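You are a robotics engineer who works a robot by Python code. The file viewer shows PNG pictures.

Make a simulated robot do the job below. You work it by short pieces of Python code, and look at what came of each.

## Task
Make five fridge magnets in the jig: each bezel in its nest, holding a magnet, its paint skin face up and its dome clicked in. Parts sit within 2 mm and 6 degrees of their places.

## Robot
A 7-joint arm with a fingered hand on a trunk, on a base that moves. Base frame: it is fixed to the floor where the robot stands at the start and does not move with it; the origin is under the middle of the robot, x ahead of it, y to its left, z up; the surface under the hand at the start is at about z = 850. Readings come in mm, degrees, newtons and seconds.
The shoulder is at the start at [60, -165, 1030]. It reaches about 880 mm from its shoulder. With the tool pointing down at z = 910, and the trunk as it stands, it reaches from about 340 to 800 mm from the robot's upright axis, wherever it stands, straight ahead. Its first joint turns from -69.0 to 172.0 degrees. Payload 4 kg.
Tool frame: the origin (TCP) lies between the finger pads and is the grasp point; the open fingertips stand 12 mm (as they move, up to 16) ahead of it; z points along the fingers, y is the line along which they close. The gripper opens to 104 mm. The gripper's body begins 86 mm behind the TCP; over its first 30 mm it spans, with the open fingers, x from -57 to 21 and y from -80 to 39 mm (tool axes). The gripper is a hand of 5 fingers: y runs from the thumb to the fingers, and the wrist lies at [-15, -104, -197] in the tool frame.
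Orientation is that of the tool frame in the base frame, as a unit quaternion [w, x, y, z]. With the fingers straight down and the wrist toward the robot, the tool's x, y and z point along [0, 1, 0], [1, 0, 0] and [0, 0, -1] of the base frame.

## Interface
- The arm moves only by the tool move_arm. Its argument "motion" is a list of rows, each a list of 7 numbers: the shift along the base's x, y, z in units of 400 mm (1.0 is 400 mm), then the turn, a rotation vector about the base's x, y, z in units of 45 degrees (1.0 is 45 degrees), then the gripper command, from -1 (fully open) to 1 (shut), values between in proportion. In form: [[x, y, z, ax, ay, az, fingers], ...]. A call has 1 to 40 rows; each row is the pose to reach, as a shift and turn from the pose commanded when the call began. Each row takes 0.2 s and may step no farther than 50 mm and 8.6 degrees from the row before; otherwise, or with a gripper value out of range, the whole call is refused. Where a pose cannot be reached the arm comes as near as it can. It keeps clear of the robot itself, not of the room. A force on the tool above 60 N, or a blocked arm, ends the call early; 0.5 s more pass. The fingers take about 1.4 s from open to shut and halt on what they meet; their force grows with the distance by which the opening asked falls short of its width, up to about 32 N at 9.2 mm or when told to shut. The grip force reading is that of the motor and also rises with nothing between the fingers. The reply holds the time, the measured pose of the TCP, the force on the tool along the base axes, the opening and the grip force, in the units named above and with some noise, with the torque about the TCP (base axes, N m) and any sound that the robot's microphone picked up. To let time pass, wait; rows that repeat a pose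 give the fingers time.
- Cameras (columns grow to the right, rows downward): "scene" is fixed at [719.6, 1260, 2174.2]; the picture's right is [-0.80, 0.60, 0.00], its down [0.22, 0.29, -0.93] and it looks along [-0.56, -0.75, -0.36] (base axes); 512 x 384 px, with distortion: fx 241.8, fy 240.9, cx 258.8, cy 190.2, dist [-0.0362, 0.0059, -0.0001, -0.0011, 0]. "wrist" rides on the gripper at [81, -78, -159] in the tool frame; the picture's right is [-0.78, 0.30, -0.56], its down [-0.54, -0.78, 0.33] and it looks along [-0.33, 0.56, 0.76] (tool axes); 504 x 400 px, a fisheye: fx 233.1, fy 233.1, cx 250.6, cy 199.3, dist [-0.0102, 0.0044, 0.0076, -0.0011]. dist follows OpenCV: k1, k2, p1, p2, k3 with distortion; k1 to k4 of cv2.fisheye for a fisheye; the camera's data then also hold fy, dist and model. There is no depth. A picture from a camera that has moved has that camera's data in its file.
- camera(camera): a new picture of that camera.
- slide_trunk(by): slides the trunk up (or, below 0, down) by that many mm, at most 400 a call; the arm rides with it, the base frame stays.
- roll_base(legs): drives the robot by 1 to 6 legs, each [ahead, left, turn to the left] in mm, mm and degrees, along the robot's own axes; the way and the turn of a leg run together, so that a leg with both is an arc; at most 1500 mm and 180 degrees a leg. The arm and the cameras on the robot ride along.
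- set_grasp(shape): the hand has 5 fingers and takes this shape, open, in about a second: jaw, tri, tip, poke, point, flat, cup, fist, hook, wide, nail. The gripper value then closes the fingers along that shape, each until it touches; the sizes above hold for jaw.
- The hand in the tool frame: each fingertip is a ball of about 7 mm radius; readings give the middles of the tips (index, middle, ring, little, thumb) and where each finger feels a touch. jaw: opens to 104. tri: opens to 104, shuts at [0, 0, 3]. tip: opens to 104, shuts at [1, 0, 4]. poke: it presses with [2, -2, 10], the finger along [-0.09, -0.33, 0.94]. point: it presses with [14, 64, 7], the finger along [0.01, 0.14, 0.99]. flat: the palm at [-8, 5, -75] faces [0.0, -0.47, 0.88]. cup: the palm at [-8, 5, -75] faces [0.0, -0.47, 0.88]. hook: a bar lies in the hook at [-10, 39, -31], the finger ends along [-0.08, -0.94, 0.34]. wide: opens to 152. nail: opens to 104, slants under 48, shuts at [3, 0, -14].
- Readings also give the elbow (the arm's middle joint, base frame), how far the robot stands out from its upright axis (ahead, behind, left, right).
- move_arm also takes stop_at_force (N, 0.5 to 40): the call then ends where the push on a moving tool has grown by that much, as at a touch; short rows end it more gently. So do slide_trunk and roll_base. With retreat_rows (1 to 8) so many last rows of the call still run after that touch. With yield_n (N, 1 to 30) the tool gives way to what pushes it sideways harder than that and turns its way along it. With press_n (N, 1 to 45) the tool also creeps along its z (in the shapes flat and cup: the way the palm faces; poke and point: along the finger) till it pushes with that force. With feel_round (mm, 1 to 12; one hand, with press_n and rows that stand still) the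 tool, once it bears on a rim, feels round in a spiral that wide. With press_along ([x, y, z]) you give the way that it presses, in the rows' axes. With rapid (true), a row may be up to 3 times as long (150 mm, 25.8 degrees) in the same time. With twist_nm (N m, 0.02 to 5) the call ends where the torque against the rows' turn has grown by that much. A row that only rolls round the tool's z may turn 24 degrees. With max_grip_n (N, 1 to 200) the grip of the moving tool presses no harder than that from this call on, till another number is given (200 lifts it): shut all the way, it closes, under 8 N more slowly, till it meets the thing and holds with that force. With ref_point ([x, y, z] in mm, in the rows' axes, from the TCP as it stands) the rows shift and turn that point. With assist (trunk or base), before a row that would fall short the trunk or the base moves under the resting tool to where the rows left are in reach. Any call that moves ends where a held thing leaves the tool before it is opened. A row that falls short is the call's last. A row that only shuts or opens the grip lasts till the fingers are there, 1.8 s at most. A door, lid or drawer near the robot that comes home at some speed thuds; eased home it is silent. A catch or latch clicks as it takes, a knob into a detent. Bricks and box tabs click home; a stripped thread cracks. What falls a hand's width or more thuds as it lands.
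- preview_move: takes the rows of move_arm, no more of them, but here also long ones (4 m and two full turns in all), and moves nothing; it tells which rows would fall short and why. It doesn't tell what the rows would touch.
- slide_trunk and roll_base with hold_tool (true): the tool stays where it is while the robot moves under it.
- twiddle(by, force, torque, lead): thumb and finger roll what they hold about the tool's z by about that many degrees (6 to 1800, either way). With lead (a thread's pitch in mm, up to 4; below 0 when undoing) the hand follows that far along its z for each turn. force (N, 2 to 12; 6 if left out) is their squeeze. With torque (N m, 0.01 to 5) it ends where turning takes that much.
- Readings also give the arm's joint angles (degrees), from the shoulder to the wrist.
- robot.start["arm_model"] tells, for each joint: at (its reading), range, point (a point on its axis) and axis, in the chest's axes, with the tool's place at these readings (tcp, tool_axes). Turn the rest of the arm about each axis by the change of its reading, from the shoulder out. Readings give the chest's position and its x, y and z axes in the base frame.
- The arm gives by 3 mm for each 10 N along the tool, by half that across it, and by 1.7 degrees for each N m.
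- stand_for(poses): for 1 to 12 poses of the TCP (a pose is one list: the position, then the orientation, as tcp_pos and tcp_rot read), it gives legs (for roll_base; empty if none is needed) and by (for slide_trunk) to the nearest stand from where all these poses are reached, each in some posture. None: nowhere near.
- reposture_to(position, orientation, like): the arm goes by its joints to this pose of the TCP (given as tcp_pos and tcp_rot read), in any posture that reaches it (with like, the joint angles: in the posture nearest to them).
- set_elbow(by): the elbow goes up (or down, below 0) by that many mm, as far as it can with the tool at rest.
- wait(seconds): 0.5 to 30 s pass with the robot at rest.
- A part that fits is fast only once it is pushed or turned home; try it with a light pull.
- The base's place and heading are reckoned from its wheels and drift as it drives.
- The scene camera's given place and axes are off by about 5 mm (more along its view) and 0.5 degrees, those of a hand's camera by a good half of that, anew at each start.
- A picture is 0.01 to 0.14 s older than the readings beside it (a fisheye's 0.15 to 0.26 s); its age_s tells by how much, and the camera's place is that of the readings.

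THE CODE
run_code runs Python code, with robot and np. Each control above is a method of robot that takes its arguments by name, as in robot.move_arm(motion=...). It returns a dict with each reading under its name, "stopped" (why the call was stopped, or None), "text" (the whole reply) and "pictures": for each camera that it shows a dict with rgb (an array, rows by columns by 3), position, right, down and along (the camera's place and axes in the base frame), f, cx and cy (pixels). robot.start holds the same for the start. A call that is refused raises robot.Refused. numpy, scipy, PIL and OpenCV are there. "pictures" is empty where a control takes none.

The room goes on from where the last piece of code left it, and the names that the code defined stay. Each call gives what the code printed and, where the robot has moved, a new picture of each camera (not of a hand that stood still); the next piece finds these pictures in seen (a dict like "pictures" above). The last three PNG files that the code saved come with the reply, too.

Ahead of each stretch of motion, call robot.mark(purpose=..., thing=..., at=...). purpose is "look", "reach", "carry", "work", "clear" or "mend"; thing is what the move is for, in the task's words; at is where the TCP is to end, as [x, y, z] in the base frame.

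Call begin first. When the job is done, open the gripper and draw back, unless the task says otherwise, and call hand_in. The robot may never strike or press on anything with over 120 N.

Request:
begin()

```text
The code runs in /workdir/runs/start0.
time: 0.0
tcp_pos: [494.8, -89.1, 1083.9]
tcp_rot: [-0.001, 0.707, 0.707, 0.0]
wrist_force: [0.3, -0.1, 0.3]
moment: [0.0, 0.01, 0.04]
width: 103.6
gripper_force: 0.1
shape: jaw
fingertips: [[6.6, 58.1, 2.9], [-10.8, 59.2, 3.9], [-27.2, 59.5, -0.5], [-43.1, 57.2, -19.0], [0.7, -58.5, 2.0]]
joint angles: [99.5, 36.0, -53.6, 108.5, -106.4, 114.3, -118.3]
elbow: [338.2, -352.4, 1089.0]
trunk travel left (down, up): [-525.0, 385.0]
robot x, y, heading: [2.4, -1.1, 0.1]
stands out: [571.0, 240.0, 240.0, 432.0]
chest position: [2.6, -2.3, 1030.6]
chest axes: [[1.0, 0.0, -0.0026], [0.0, 1.0, 0.0023], [0.0026, -0.0023, 1.0]]
at 0 s; pictures: scene, wrist
```

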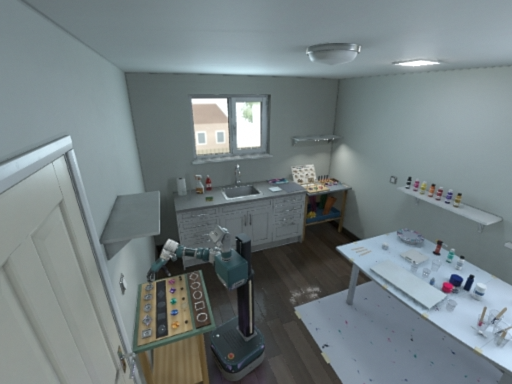

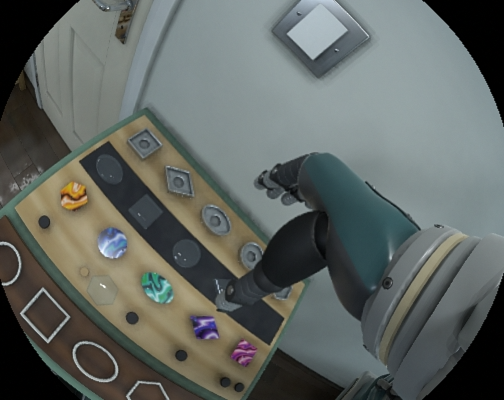

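```python
import cv2, json
from PIL import Image
s=robot.start
print(s.keys())
for k,v in s.items():
    if k not in('pictures',): print(k, v)
for c,p in s['pictures'].items():
    print(c,{k:v for k,v in p.items() if k!='rgb'})
im=s['pictures']['scene']['rgb']
Image.fromarray(im[220:384,110:290]).resize((1080,984),Image.LANCZOS).save('scene_z.png')
im=s['pictures']['wrist']['rgb']
Image.fromarray(im[90:400,0:330]).resize((1320,1240),Image.LANCZOS).save('wrist_z.png')
```

```text
dict_keys(['stopped', 'text', 'time', 'tcp_pos', 'tcp_rot', 'wrist_force', 'moment', 'width', 'gripper_force', 'shape', 'fingertips', 'joint angles', 'elbow', 'trunk travel left (down, up)', 'robot x, y, heading', 'stands out', 'chest position', 'chest axes', 'pictures', 'arm_model'])
stopped None
text time: 0.0
tcp_pos: [494.8, -89.1, 1083.9]
tcp_rot: [-0.001, 0.707, 0.707, 0.0]
wrist_force: [0.3, -0.1, 0.3]
moment: [0.0, 0.01, 0.04]
width: 103.6
gripper_force: 0.1
shape: jaw
fingertips: [[6.6, 58.1, 2.9], [-10.8, 59.2, 3.9], [-27.2, 59.5, -0.5], [-43.1, 57.2, -19.0], [0.7, -58.5, 2.0]]
joint angles: [99.5, 36.0, -53.6, 108.5, -106.4, 114.3, -118.3]
elbow: [338.2, -352.4, 1089.0]
trunk travel left (down, up): [-525.0, 385.0]
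robot x, y, heading: [2.4, -1.1, 0.1]
stands out: [571.0, 240.0, 240.0, 432.0]
chest position: [2.6, -2.3, 1030.6]
chest axes: [[1.0, 0.0, -0.0026], [0.0, 1.0, 0.0023], [0.0026, -0.0023, 1.0]]
time 0.0
tcp_pos [494.8, -89.1, 1083.9]
tcp_rot [-0.001, 0.707, 0.707, 0.0]
wrist_force [0.3, -0.1, 0.3]
moment [0.0, 0.01, 0.04]
width 103.6
gripper_force 0.1
shape jaw
fingertips [[6.6, 58.1, 2.9], [-10.8, 59.2, 3.9], [-27.2, 59.5, -0.5], [-43.1, 57.2, -19.0], [0.7, -58.5, 2.0]]
joint angles [99.5, 36.0, -53.6, 108.5, -106.4, 114.3, -118.3]
elbow [338.2, -352.4, 1089.0]
trunk travel left (down, up) [-525.0, 385.0]
robot x, y, heading [2.4, -1.1, 0.1]
stands out [571.0, 240.0, 240.0, 432.0]
chest position [2.6, -2.3, 1030.6]
chest axes [[1.0, 0.0, -0.0026], [0.0, 1.0, 0.0023], [0.0026, -0.0023, 1.0]]
arm_model {'at': [99.54, 36.02, -53.59, 108.46, -106.42, 114.26, -118.28], 'range': [[-66.0, 170.0], [-23.0, 147.0], [-147.0, 147.0], [2.0, 144.0], [-164.0, 164.0], [-115.0, 115.0], [-172.0, 172.0]], 'point': [[57.3, -92.7, 0.3], [57.3, -162.7, 0.4], [138.7, -222.6, 14.4], [335.8, -349.5, 60.4], [363.0, -274.0, 127.2], [383.7, -98.9, 254.6], [417.0, -99.0, 210.8]], 'axis': [[0.0, -1.0, 0.0023], [0.1682, -0.0022, -0.9857], [0.7973, -0.5878, 0.1374], [-0.4795, -0.4784, 0.7357], [0.0953, 0.805, 0.5856], [-0.7013, 0.4718, -0.5344], [0.6049, -0.0027, -0.7963]], 'slides': [False, False, False, False, False, False, False], 'tcp': [488.9, -84.6, 57.7], 'tool_axes': [[0.0, 1.0, -0.0035], [1.0, 0.0001, 0.0039], [0.0039, -0.0035, -1.0]]}
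scene {'position': array([ 719.6, 1260. , 2174.2]), 'right': array([-0.8022,  0.597 ,  0.    ]), 'down': array([ 0.2153,  0.2894, -0.9327]), 'along': array([-0.5568, -0.7482, -0.3607]), 'f': 241.8, 'cx': 258.8, 'cy': 190.2, 'fy': 240.9, 'dist': array([-0.0362,  0.0059, -0.0001, -0.0011,  0.    ]), 'model': 'radial', 'age_s': 0.067}
wrist {'position': array([ 416.3,   -8.3, 1245.3]), 'right': array([ 0.2976, -0.7765,  0.5555]), 'down': array([-0.7769, -0.5351, -0.3317]), 'along': array([ 0.5549, -0.3328, -0.7625]), 'f': 233.1, 'cx': 250.6, 'cy': 199.3, 'fy': 233.1, 'dist': array([-0.0102,  0.0044,  0.0076, -0.0011]), 'model': 'fisheye', 'age_s': 0.195}
at 0 s; pictures: scene_z.png, wrist_z.png
```

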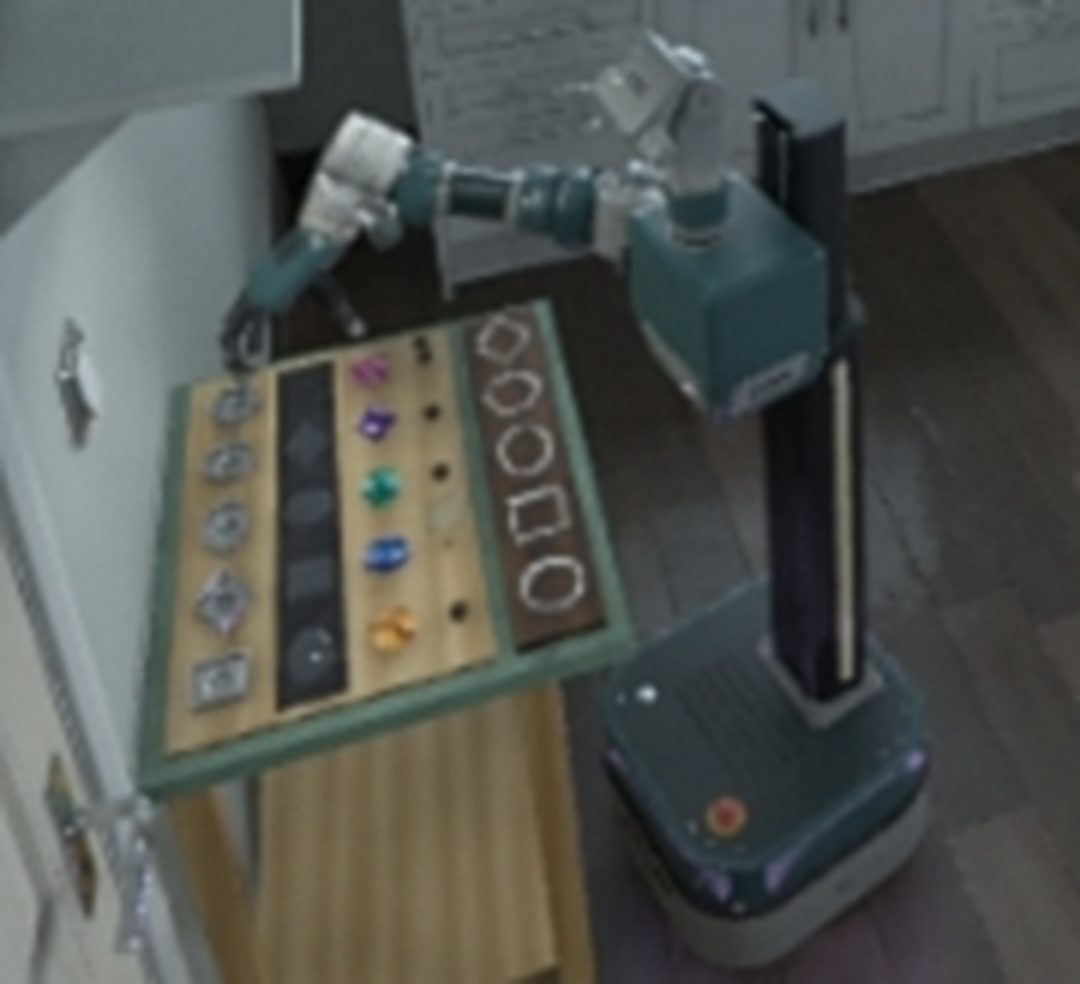

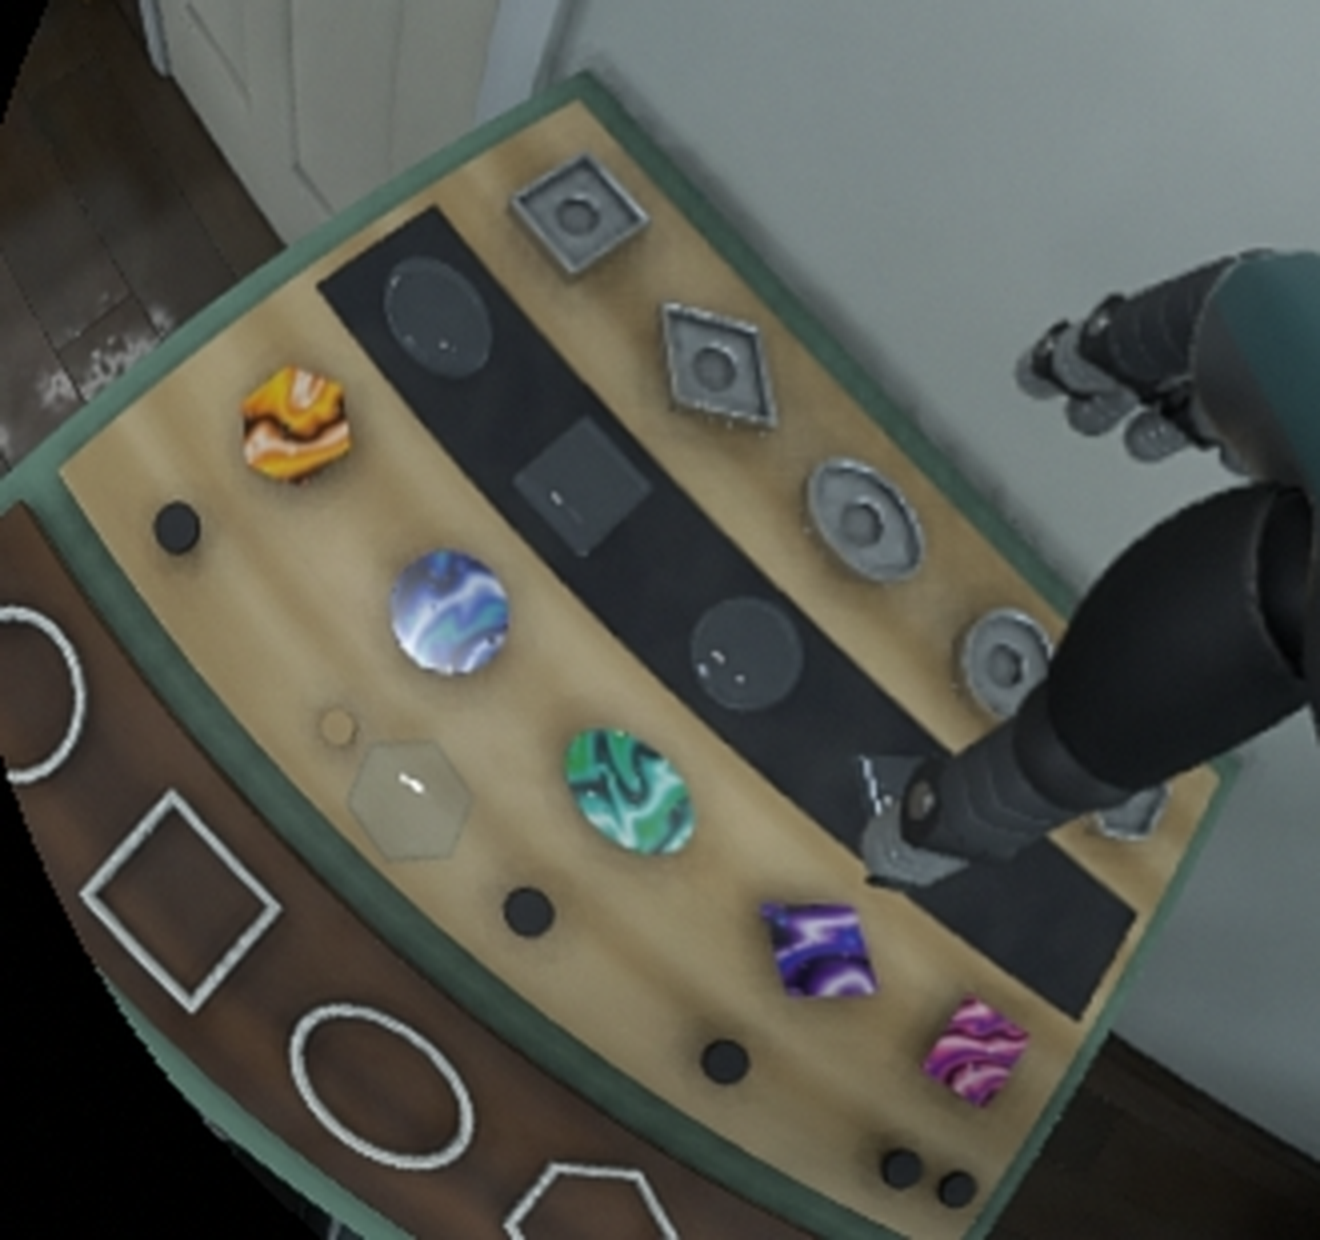

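```python
from scipy.spatial.transform import Rotation as Rot
def camR(p):
    M=np.array([p['right'],p['down'],p['along']],float)
    U,_,Vt=np.linalg.svd(M); return U@Vt
def proj(p,P):
    P=np.asarray(P,float); sh=P.shape[:-1]
    X=(P.reshape(-1,3)-p['position'])@camR(p).T
    d=p['dist']
    if p['model']=='fisheye':
        r=np.hypot(X[:,0],X[:,1]); th=np.arctan2(r,X[:,2])
        td=th*(1+d[0]*th**2+d[1]*th**4+d[2]*th**6+d[3]*th**8)
        k=td/np.maximum(r,1e-9)
        u=p['cx']+p['f']*X[:,0]*k; v=p['cy']+p['fy']*X[:,1]*k
    else:
        x=X[:,0]/X[:,2]; y=X[:,1]/X[:,2]; r2=x*x+y*y
        k=1+d[0]*r2+d[1]*r2**2+d[4]*r2**3
        xd=x*k+2*d[2]*x*y+d[3]*(r2+2*x*x); yd=y*k+d[2]*(r2+2*y*y)+2*d[3]*x*y
        u=p['cx']+p['f']*xd; v=p['cy']+p['fy']*yd
    return np.stack([u,v],-1).reshape(*sh,2)
def ray(p,uv):
    uv=np.asarray(uv,float).reshape(-1,2); d=p['dist']
    x=(uv[:,0]-p['cx'])/p['f']; y=(uv[:,1]-p['cy'])/p['fy']
    if p['model']=='fisheye':
        td=np.hypot(x,y); th=td.copy()
        for i in range(20): th=td/(1+d[0]*th**2+d[1]*th**4+d[2]*th**6+d[3]*th**8)
        k=np.sin(th)/np.maximum(td,1e-9); D=np.stack([x*k,y*k,np.cos(th)],-1)
    else:
        K=np.array([[p['f'],0,p['cx']],[0,p['fy'],p['cy']],[0,0,1]])
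        n=cv2.undistortPoints(uv.reshape(-1,1,2),K,np.array(d)).reshape(-1,2)
        D=np.c_[n,np.ones(len(n))]; D/=np.linalg.norm(D,axis=1)[:,None]
    return D@camR(p)
def onz(p,uv,z):
    D=ray(p,uv); t=(z-p['position'][2])/D[:,2]
    return p['position']+D*t[:,None]
def topview(p,x0,x1,y0,y1,z,sc=2,grid=50,interp=cv2.INTER_CUBIC,gain=1.0):
    # image: up=+x, left=+y
    xs=x1-(np.arange(int((x1-x0)*sc))+.5)/sc; ys=y1-(np.arange(int((y1-y0)*sc))+.5)/sc
    X,Y=np.meshgrid(xs,ys,indexing='ij'); uv=proj(p,np.stack([X,Y,np.full_like(X,z)],-1)).astype(np.float32)
    im=cv2.remap(p['rgb'].astype(np.float32),uv[...,0],uv[...,1],interp)
    im=np.clip(im*gain,0,255).astype(np.uint8).copy()
    if grid:
        for gx in np.arange(np.ceil(x0/grid)*grid,x1,grid):
            r=int((x1-gx)*sc); cv2.line(im,(0,r),(12,r),(255,255,0),1); cv2.putText(im,'%d'%gx,(14,r+4),0,.4,(255,255,0),1)
            for gy in np.arange(np.ceil(y0/grid)*grid,y1,grid):
                c=int((y1-gy)*sc); cv2.drawMarker(im,(c,r),(255,0,0),cv2.MARKER_CROSS,5,1)
        for gy in np.arange(np.ceil(y0/grid)*grid,y1,grid):
            c=int((y1-gy)*sc); cv2.line(im,(c,0),(c,12),(255,255,0),1); cv2.putText(im,'%d'%gy,(c-12,24),0,.4,(255,255,0),1)
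    return im
def save(im,n): Image.fromarray(np.clip(im,0,255).astype(np.uint8)).save(n)
def snap(cam='wrist',n=6):
    ps=[]
    for i in range(n):
        r=robot.camera(camera=cam); ps.append(r['pictures'][cam])
    p=dict(ps[-1]); p['rgb']=np.mean([q['rgb'].astype(np.float32) for q in ps],0)
    for k in('position','right','down','along'): p[k]=np.mean([q[k] for q in ps],0)
    p['all']=[{k:q[k] for k in('position','right','down','along')} for q in ps]
    p['reply']={k:v for k,v in r.items() if k!='pictures'}
    return p
W0=snap('wrist',8); S0=snap('scene',8)
print(W0['reply'])
for a in W0['all']: print(a)
save(topview(W0,230,720,-350,350,850,2),'top_w.png')
save(topview(S0,230,720,-350,350,850,2),'top_s.png')
```

```text
{'stopped': None, 'text': 'taken', 'taken': ''}
{'position': array([ 416.3,   -8.3, 1245.3]), 'right': array([ 0.2976, -0.7765,  0.5555]), 'down': array([-0.7769, -0.5351, -0.3317]), 'along': array([ 0.5549, -0.3328, -0.7625])}
{'position': array([ 416.3,   -8.3, 1245.3]), 'right': array([ 0.2976, -0.7765,  0.5555]), 'down': array([-0.7769, -0.5351, -0.3317]), 'along': array([ 0.5549, -0.3328, -0.7625])}
{'position': array([ 416.3,   -8.3, 1245.3]), 'right': array([ 0.2976, -0.7765,  0.5555]), 'down': array([-0.7769, -0.5351, -0.3317]), 'along': array([ 0.5549, -0.3328, -0.7625])}
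{'position': array([ 416.3,   -8.3, 1245.3]), 'right': array([ 0.2976, -0.7765,  0.5555]), 'down': array([-0.7769, -0.5351, -0.3317]), 'along': array([ 0.5549, -0.3328, -0.7625])}
{'position': array([ 416.3,   -8.3, 1245.3]), 'right': array([ 0.2976, -0.7765,  0.5555]), 'down': array([-0.7769, -0.5351, -0.3317]), 'along': array([ 0.5549, -0.3328, -0.7625])}
{'position': array([ 416.3,   -8.3, 1245.3]), 'right': array([ 0.2976, -0.7765,  0.5555]), 'down': array([-0.7769, -0.5351, -0.3317]), 'along': array([ 0.5549, -0.3328, -0.7625])}
{'position': array([ 416.3,   -8.3, 1245.3]), 'right': array([ 0.2976, -0.7765,  0.5555]), 'down': array([-0.7769, -0.5351, -0.3317]), 'along': array([ 0.5549, -0.3328, -0.7625])}
{'position': array([ 416.3,   -8.3, 1245.3]), 'right': array([ 0.2976, -0.7765,  0.5555]), 'down': array([-0.7769, -0.5351, -0.3317]), 'along': array([ 0.5549, -0.3328, -0.7625])}
at 0 s; pictures: top_w.png, top_s.png
```

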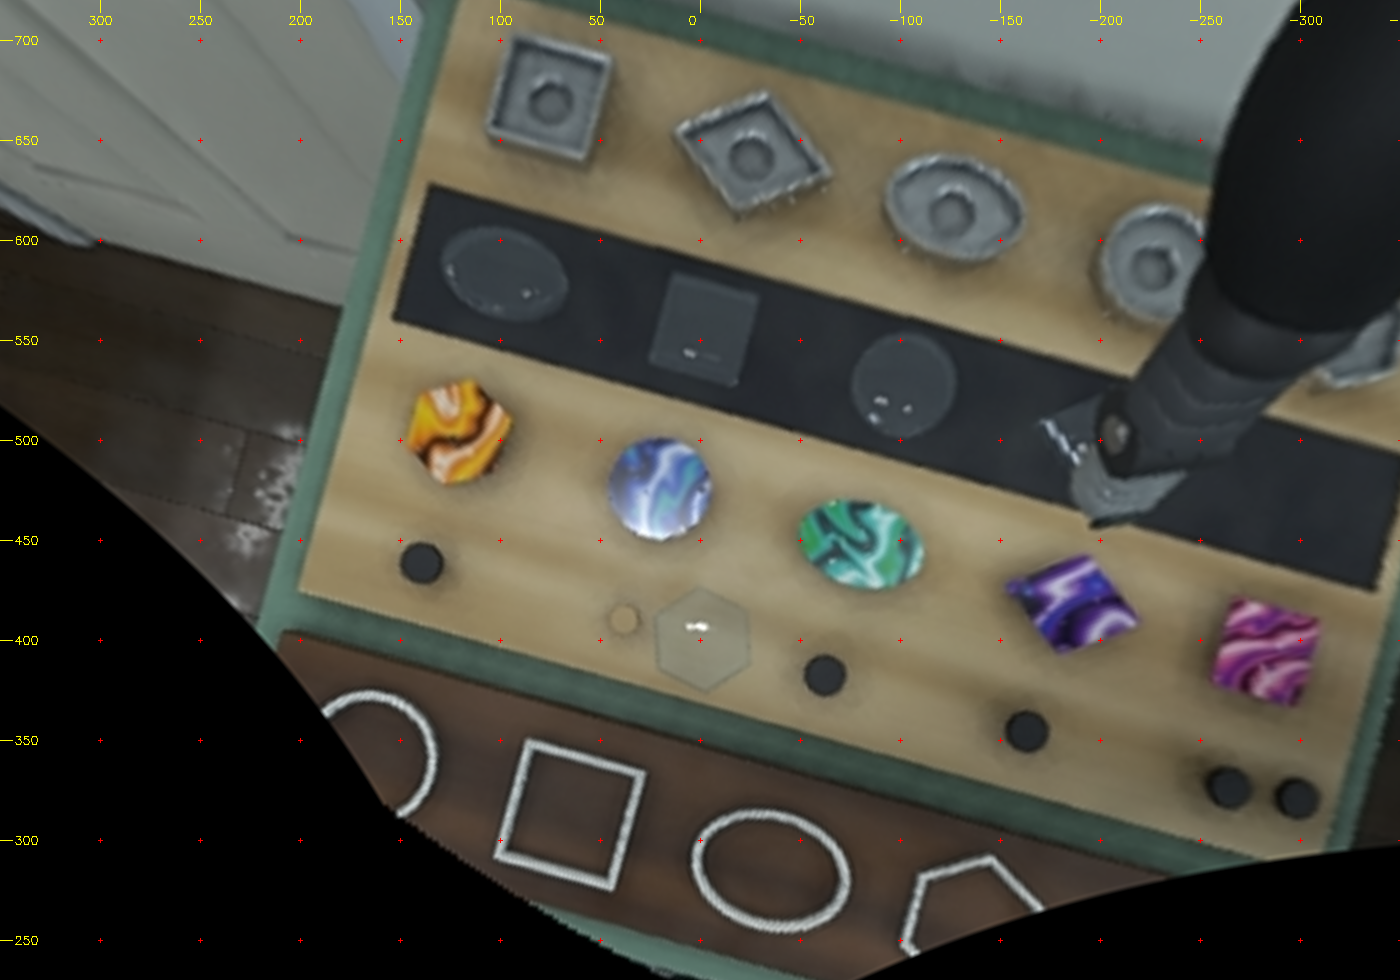

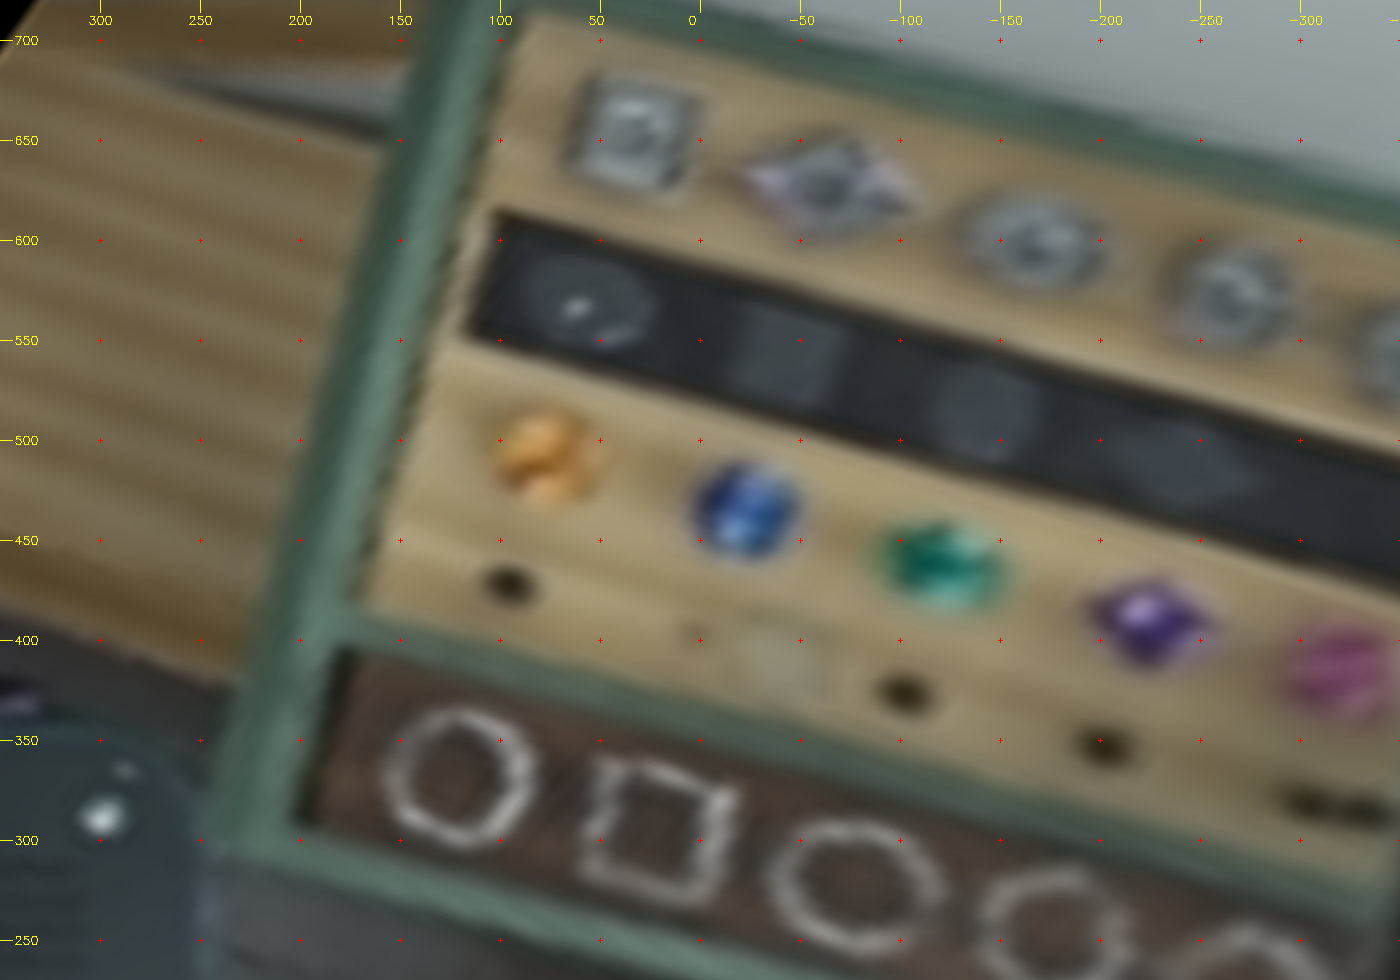

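```python
def tri(obs):
    A=np.zeros((3,3));b=np.zeros(3)
    for p,uv in obs:
        d=ray(p,uv)[0]; M=np.eye(3)-np.outer(d,d); A+=M; b+=M@p['position']
    X=np.linalg.solve(A,b)
    return X,[np.round(proj(p,X)-np.ravel(uv),2) for p,uv in obs]
def tv2uv(p,c,r,x1,y1,z,sc): return proj(p,[x1-r/sc,y1-c/sc,z])
pairs={'sqbez':((550,98),(633,135)),'diabez':((752,152),(828,185)),'ovbez':((955,207),(1033,242)),'hexskin':((460,431),(546,458)),'rskin':((660,488),(746,511)),'ovskin':((861,544),(943,565)),'diaskin':((1072,604),(1150,622)),
'sqskin':((1267,652),(1342,672)),'mag1':((421,563),(510,585)),'mag3':((824,675),(905,695)),'mag4':((1027,731),(1103,747)),'matTL':((430,184),(497,207)),'matBL':((393,320),(462,335)),'sqnest':((570,815),(655,833)),'ovnest':((771,871),(855,887)),'ovdome':((504,273),(586,297)),'hexdome':((703,639),(780,660)),
'boardTL':((300,591),(358,602))}
for k,(a,b) in pairs.items():
    X,e=tri([(W0,tv2uv(W0,*a,720,350,850,2)),(S0,tv2uv(S0,*b,720,350,850,2))]); print(k,X.round(1),e)
save(topview(S0,130,820,-520,350,885,1.5),'top_s.png')
save(cv2.resize(W0['rgb'][100:260,20:230],None,fx=6,fy=6,interpolation=cv2.INTER_CUBIC),'z1.png')
save(cv2.resize(W0['rgb'][240:400,60:290],None,fx=6,fy=6,interpolation=cv2.INTER_CUBIC),'z2.png')
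```

```text
sqbez [652.2  66.9 883.6] [array([ 1.29, -0.69]), array([0.46, 0.1 ])]
diabez [627.5 -26.2 884.6] [array([ 1.7 , -0.87]), array([0.54, 0.17])]
ovbez [ 600.  -118.2  890.6] [array([ 2.18, -1.02]), array([0.61, 0.26])]
hexskin [496.9 108.5 885.2] [array([ 0.11, -0.09]), array([ 0.04, -0.01])]
rskin [471.1  16.7 890.4] [array([ 0.61, -0.56]), array([ 0.21, -0.03])]
ovskin [445.8 -72.6 896.1] [array([ 0.75, -0.75]), array([ 0.25, -0.03])]
diaskin [ 419.9 -162.2  905. ] [array([ 0.97, -1.03]), array([ 0.34, -0.03])]
sqskin [ 400.  -235.5  920.5] [array([ 0.93, -0.96]), array([ 0.32, -0.  ])]
mag1 [435.9 126.3 885.7] [array([-0.26,  0.26]), array([-0.09,  0.03])]
mag3 [385.4 -55.6 895.7] [array([-0.37,  0.53]), array([-0.14,  0.05])]
mag4 [ 362.3 -142.4  903.6] [array([-0.2 ,  0.35]), array([-0.09,  0.03])]
matTL [616.7 125.1 875.3] [array([ 1.03, -0.62]), array([0.39, 0.03])]
matBL [553.3 142.3 875.5] [array([ 1.25, -0.9 ]), array([ 0.48, -0.04])]
sqnest [318.9  58.3 887.6] [array([-1.1 ,  1.98]), array([-0.46,  0.32])]
ovnest [295.  -32.6 893.3] [array([-0.84,  2.32]), array([-0.47,  0.36])]
ovdome [572.7  88.3 882.4] [array([ 1.43, -0.95]), array([0.51, 0.01])]
hexdome [400.9  -1.9 889. ] [array([-0.49,  0.62]), array([-0.18,  0.06])]
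boardTL [424.  188.7 871.5] [array([-0.04,  0.04]), array([-0.01,  0.01])]
at 0 s; pictures: top_s.png, z1.png, z2.png
```

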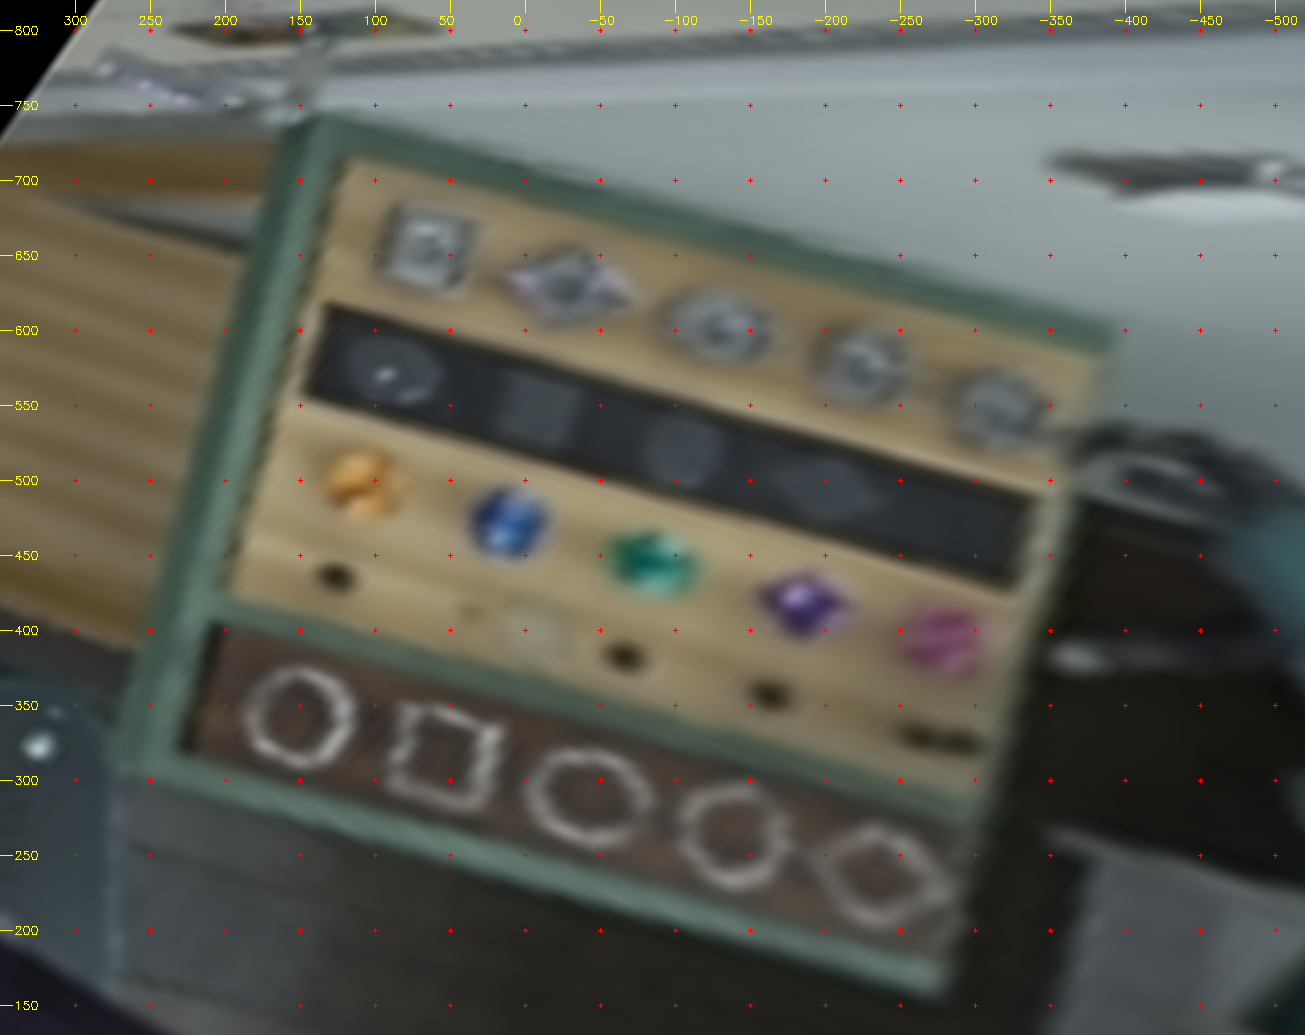

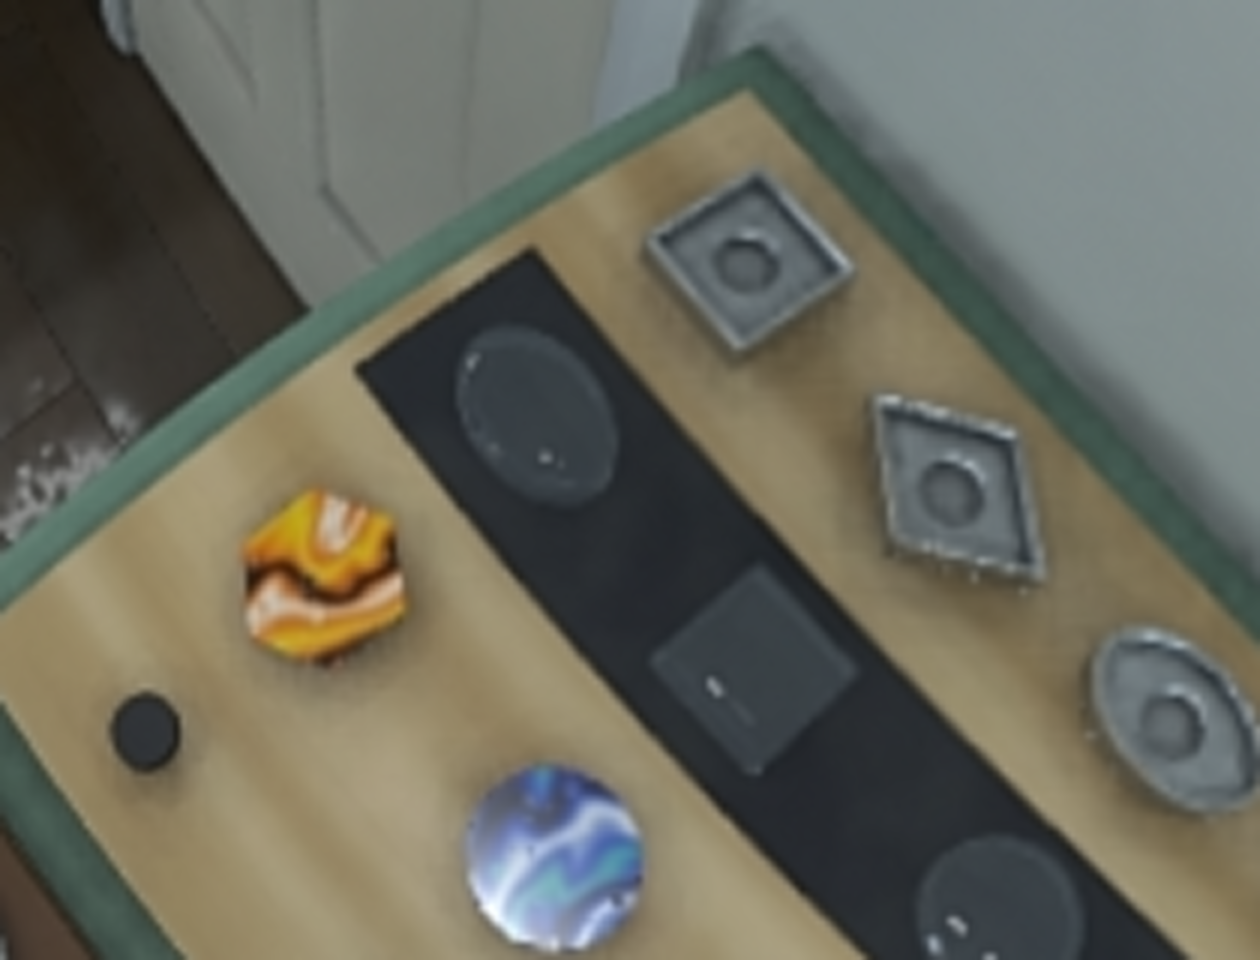

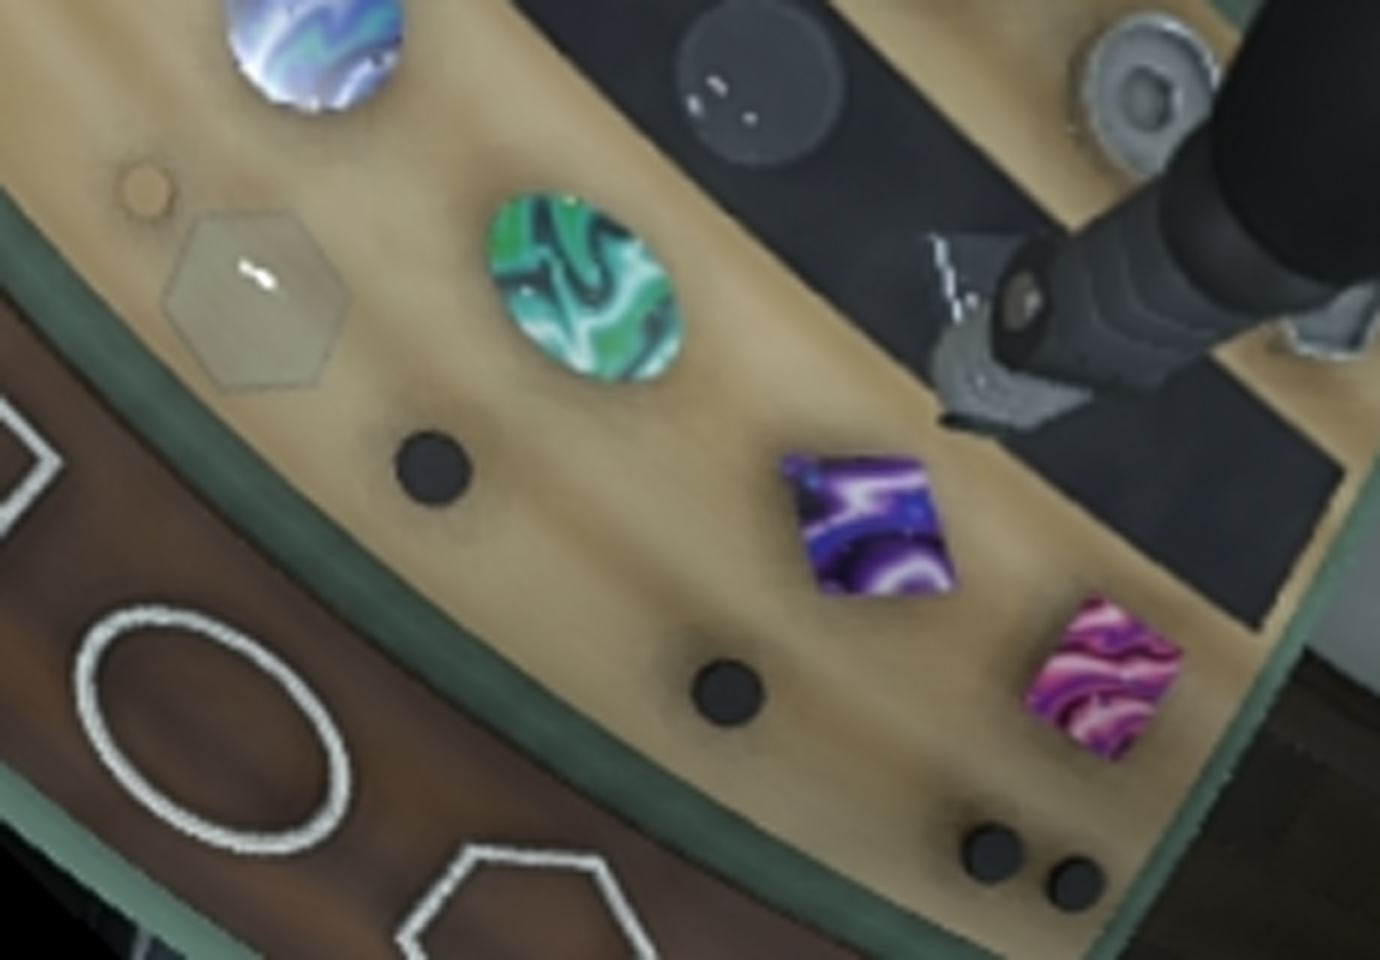

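```python
R0=np.array([[0,1,0],[1,0,0],[0,0,-1.]])  # columns: tool x,y,z
def Rz(d): return Rot.from_euler('z',d,degrees=True).as_matrix()
def Rtool(psi): return Rz(psi)@R0
def q_of(R):
    x,y,z,w=Rot.from_matrix(R).as_quat(); return [w,x,y,z]
def R_of(q): return Rot.from_quat([q[1],q[2],q[3],q[0]]).as_matrix()
pts={'bsq':(665,73,-15),'bdi':(640,-26,22),'bov':(613,-126,-15),'bro':(586,-226,-15),'bhx':(558,-325,15),
'nro':(340,163,-15),'nsq':(312,65,-15),'nov':(285,-35,-15),'nhx':(257,-135,15),'ndi':(230,-235,22),'m1':(438,139,-15),'m5':(321,-298,-15)}
print(robot.stand_for(poses=[[x,y,870]+q_of(Rtool(a)) for x,y,a in pts.values()]))
P0=np.array(s['tcp_pos'])
for k,(x,y,a) in pts.items():
    d=(np.array([x,y,870])-P0)/400
    r=robot.preview_move(motion=[[*d,0,0,a/45,-1]])
    print(k,r['text'])
# wall switch
save(cv2.resize(W0['rgb'][0:100,250:390],None,fx=6,fy=6,interpolation=cv2.INTER_CUBIC),'z1.png')
save(cv2.resize(S0['rgb'][170:384,80:330],None,fx=5,fy=5,interpolation=cv2.INTER_CUBIC)*1.3,'z2.png')
```

```text
{'stopped': None, 'text': 'legs: [[75.0, 75.0, 0.0]]\nby: 300.0', 'legs': [[75.0, 75.0, 0.0]], 'by': 300.0, 'pictures': {}}
bsq every row is in reach
fingertips at the last pose, as now bent (base frame): [[721.0, 64.0, 869.0], [718.0, 48.0, 868.0], [713.0, 31.0, 872.0], [707.0, 17.0, 891.0], [607.0, 89.0, 870.0]]
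bdi every row is in reach
fingertips at the last pose, as now bent (base frame): [[690.0, 2.0, 869.0], [697.0, -13.0, 868.0], [704.0, -29.0, 872.0], [708.0, -44.0, 891.0], [584.0, -47.0, 870.0]]
bov every row is in reach
fingertips at the last pose, as now bent (base frame): [[669.0, -135.0, 869.0], [666.0, -151.0, 868.0], [661.0, -168.0, 872.0], [655.0, -182.0, 891.0], [555.0, -110.0, 870.0]]
bro every row is in reach
fingertips at the last pose, as now bent (base frame): [[642.0, -235.0, 869.0], [639.0, -251.0, 868.0], [634.0, -268.0, 872.0], [628.0, -282.0, 891.0], [528.0, -210.0, 870.0]]
bhx every row is in reach
fingertips at the last pose, as now bent (base frame): [[611.0, -303.0, 869.0], [616.0, -320.0, 868.0], [621.0, -336.0, 872.0], [623.0, -351.0, 891.0], [500.0, -340.0, 870.0]]
nro every row is in reach
fingertips at the last pose, as now bent (base frame): [[396.0, 154.0, 869.0], [393.0, 138.0, 868.0], [388.0, 121.0, 872.0], [382.0, 107.0, 891.0], [282.0, 179.0, 870.0]]
nsq every row is in reach
fingertips at the last pose, as now bent (base frame): [[368.0, 56.0, 869.0], [365.0, 40.0, 868.0], [360.0, 23.0, 872.0], [354.0, 9.0, 891.0], [254.0, 81.0, 870.0]]
nov would fall short: row 1 (row 1: joint 4 at its end (1 is at the shoulder); short by 96.0 mm and 4.0 degrees; the last pose is in reach with the trunk moved by -150.0 mm; with assist the robot looks for a place from which the rows are in reach)
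fingertips at the last pose, as now bent (base frame): [[341.0, -44.0, 869.0], [338.0, -60.0, 868.0], [333.0, -77.0, 872.0], [327.0, -91.0, 891.0], [227.0, -19.0, 870.0]]
nhx would fall short: row 1 (row 1: joint 4 at its end (1 is at the shoulder); short by 145.0 mm and 6.0 degrees; the last pose is in reach with the trunk moved by -200.0 mm; with assist the robot looks for a place from which the rows are in reach)
fingertips at the last pose, as now bent (base frame): [[310.0, -113.0, 869.0], [315.0, -130.0, 868.0], [320.0, -146.0, 872.0], [322.0, -161.0, 891.0], [199.0, -150.0, 870.0]]
ndi would fall short: row 1 (row 1: joint 4 at its end (1 is at the shoulder); short by 176.0 mm and 10.0 degrees; the last pose is in reach with the trunk moved by -200.0 mm; with assist the robot looks for a place from which the rows are in reach)
fingertips at the last pose, as now bent (base frame): [[280.0, -207.0, 869.0], [287.0, -222.0, 868.0], [294.0, -238.0, 872.0], [298.0, -253.0, 891.0], [174.0, -256.0, 870.0]]
m1 every row is in reach
fingertips at the last pose, as now bent (base frame): [[494.0, 130.0, 869.0], [491.0, 114.0, 868.0], [486.0, 97.0, 872.0], [480.0, 83.0, 891.0], [380.0, 155.0, 870.0]]
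m5 would fall short: row 1 (row 1: joint 4 at its end (1 is at the shoulder); short by 109.0 mm and 4.0 degrees; the last pose is in reach with the trunk moved by -150.0 mm; with assist the robot looks for a place from which the rows are in reach)
fingertips at the last pose, as now bent (base frame): [[377.0, -307.0, 869.0], [374.0, -323.0, 868.0], [369.0, -340.0, 872.0], [363.0, -354.0, 891.0], [263.0, -282.0, 870.0]]
at 0 s; pictures: scene, wrist, z1.png, z2.png
```

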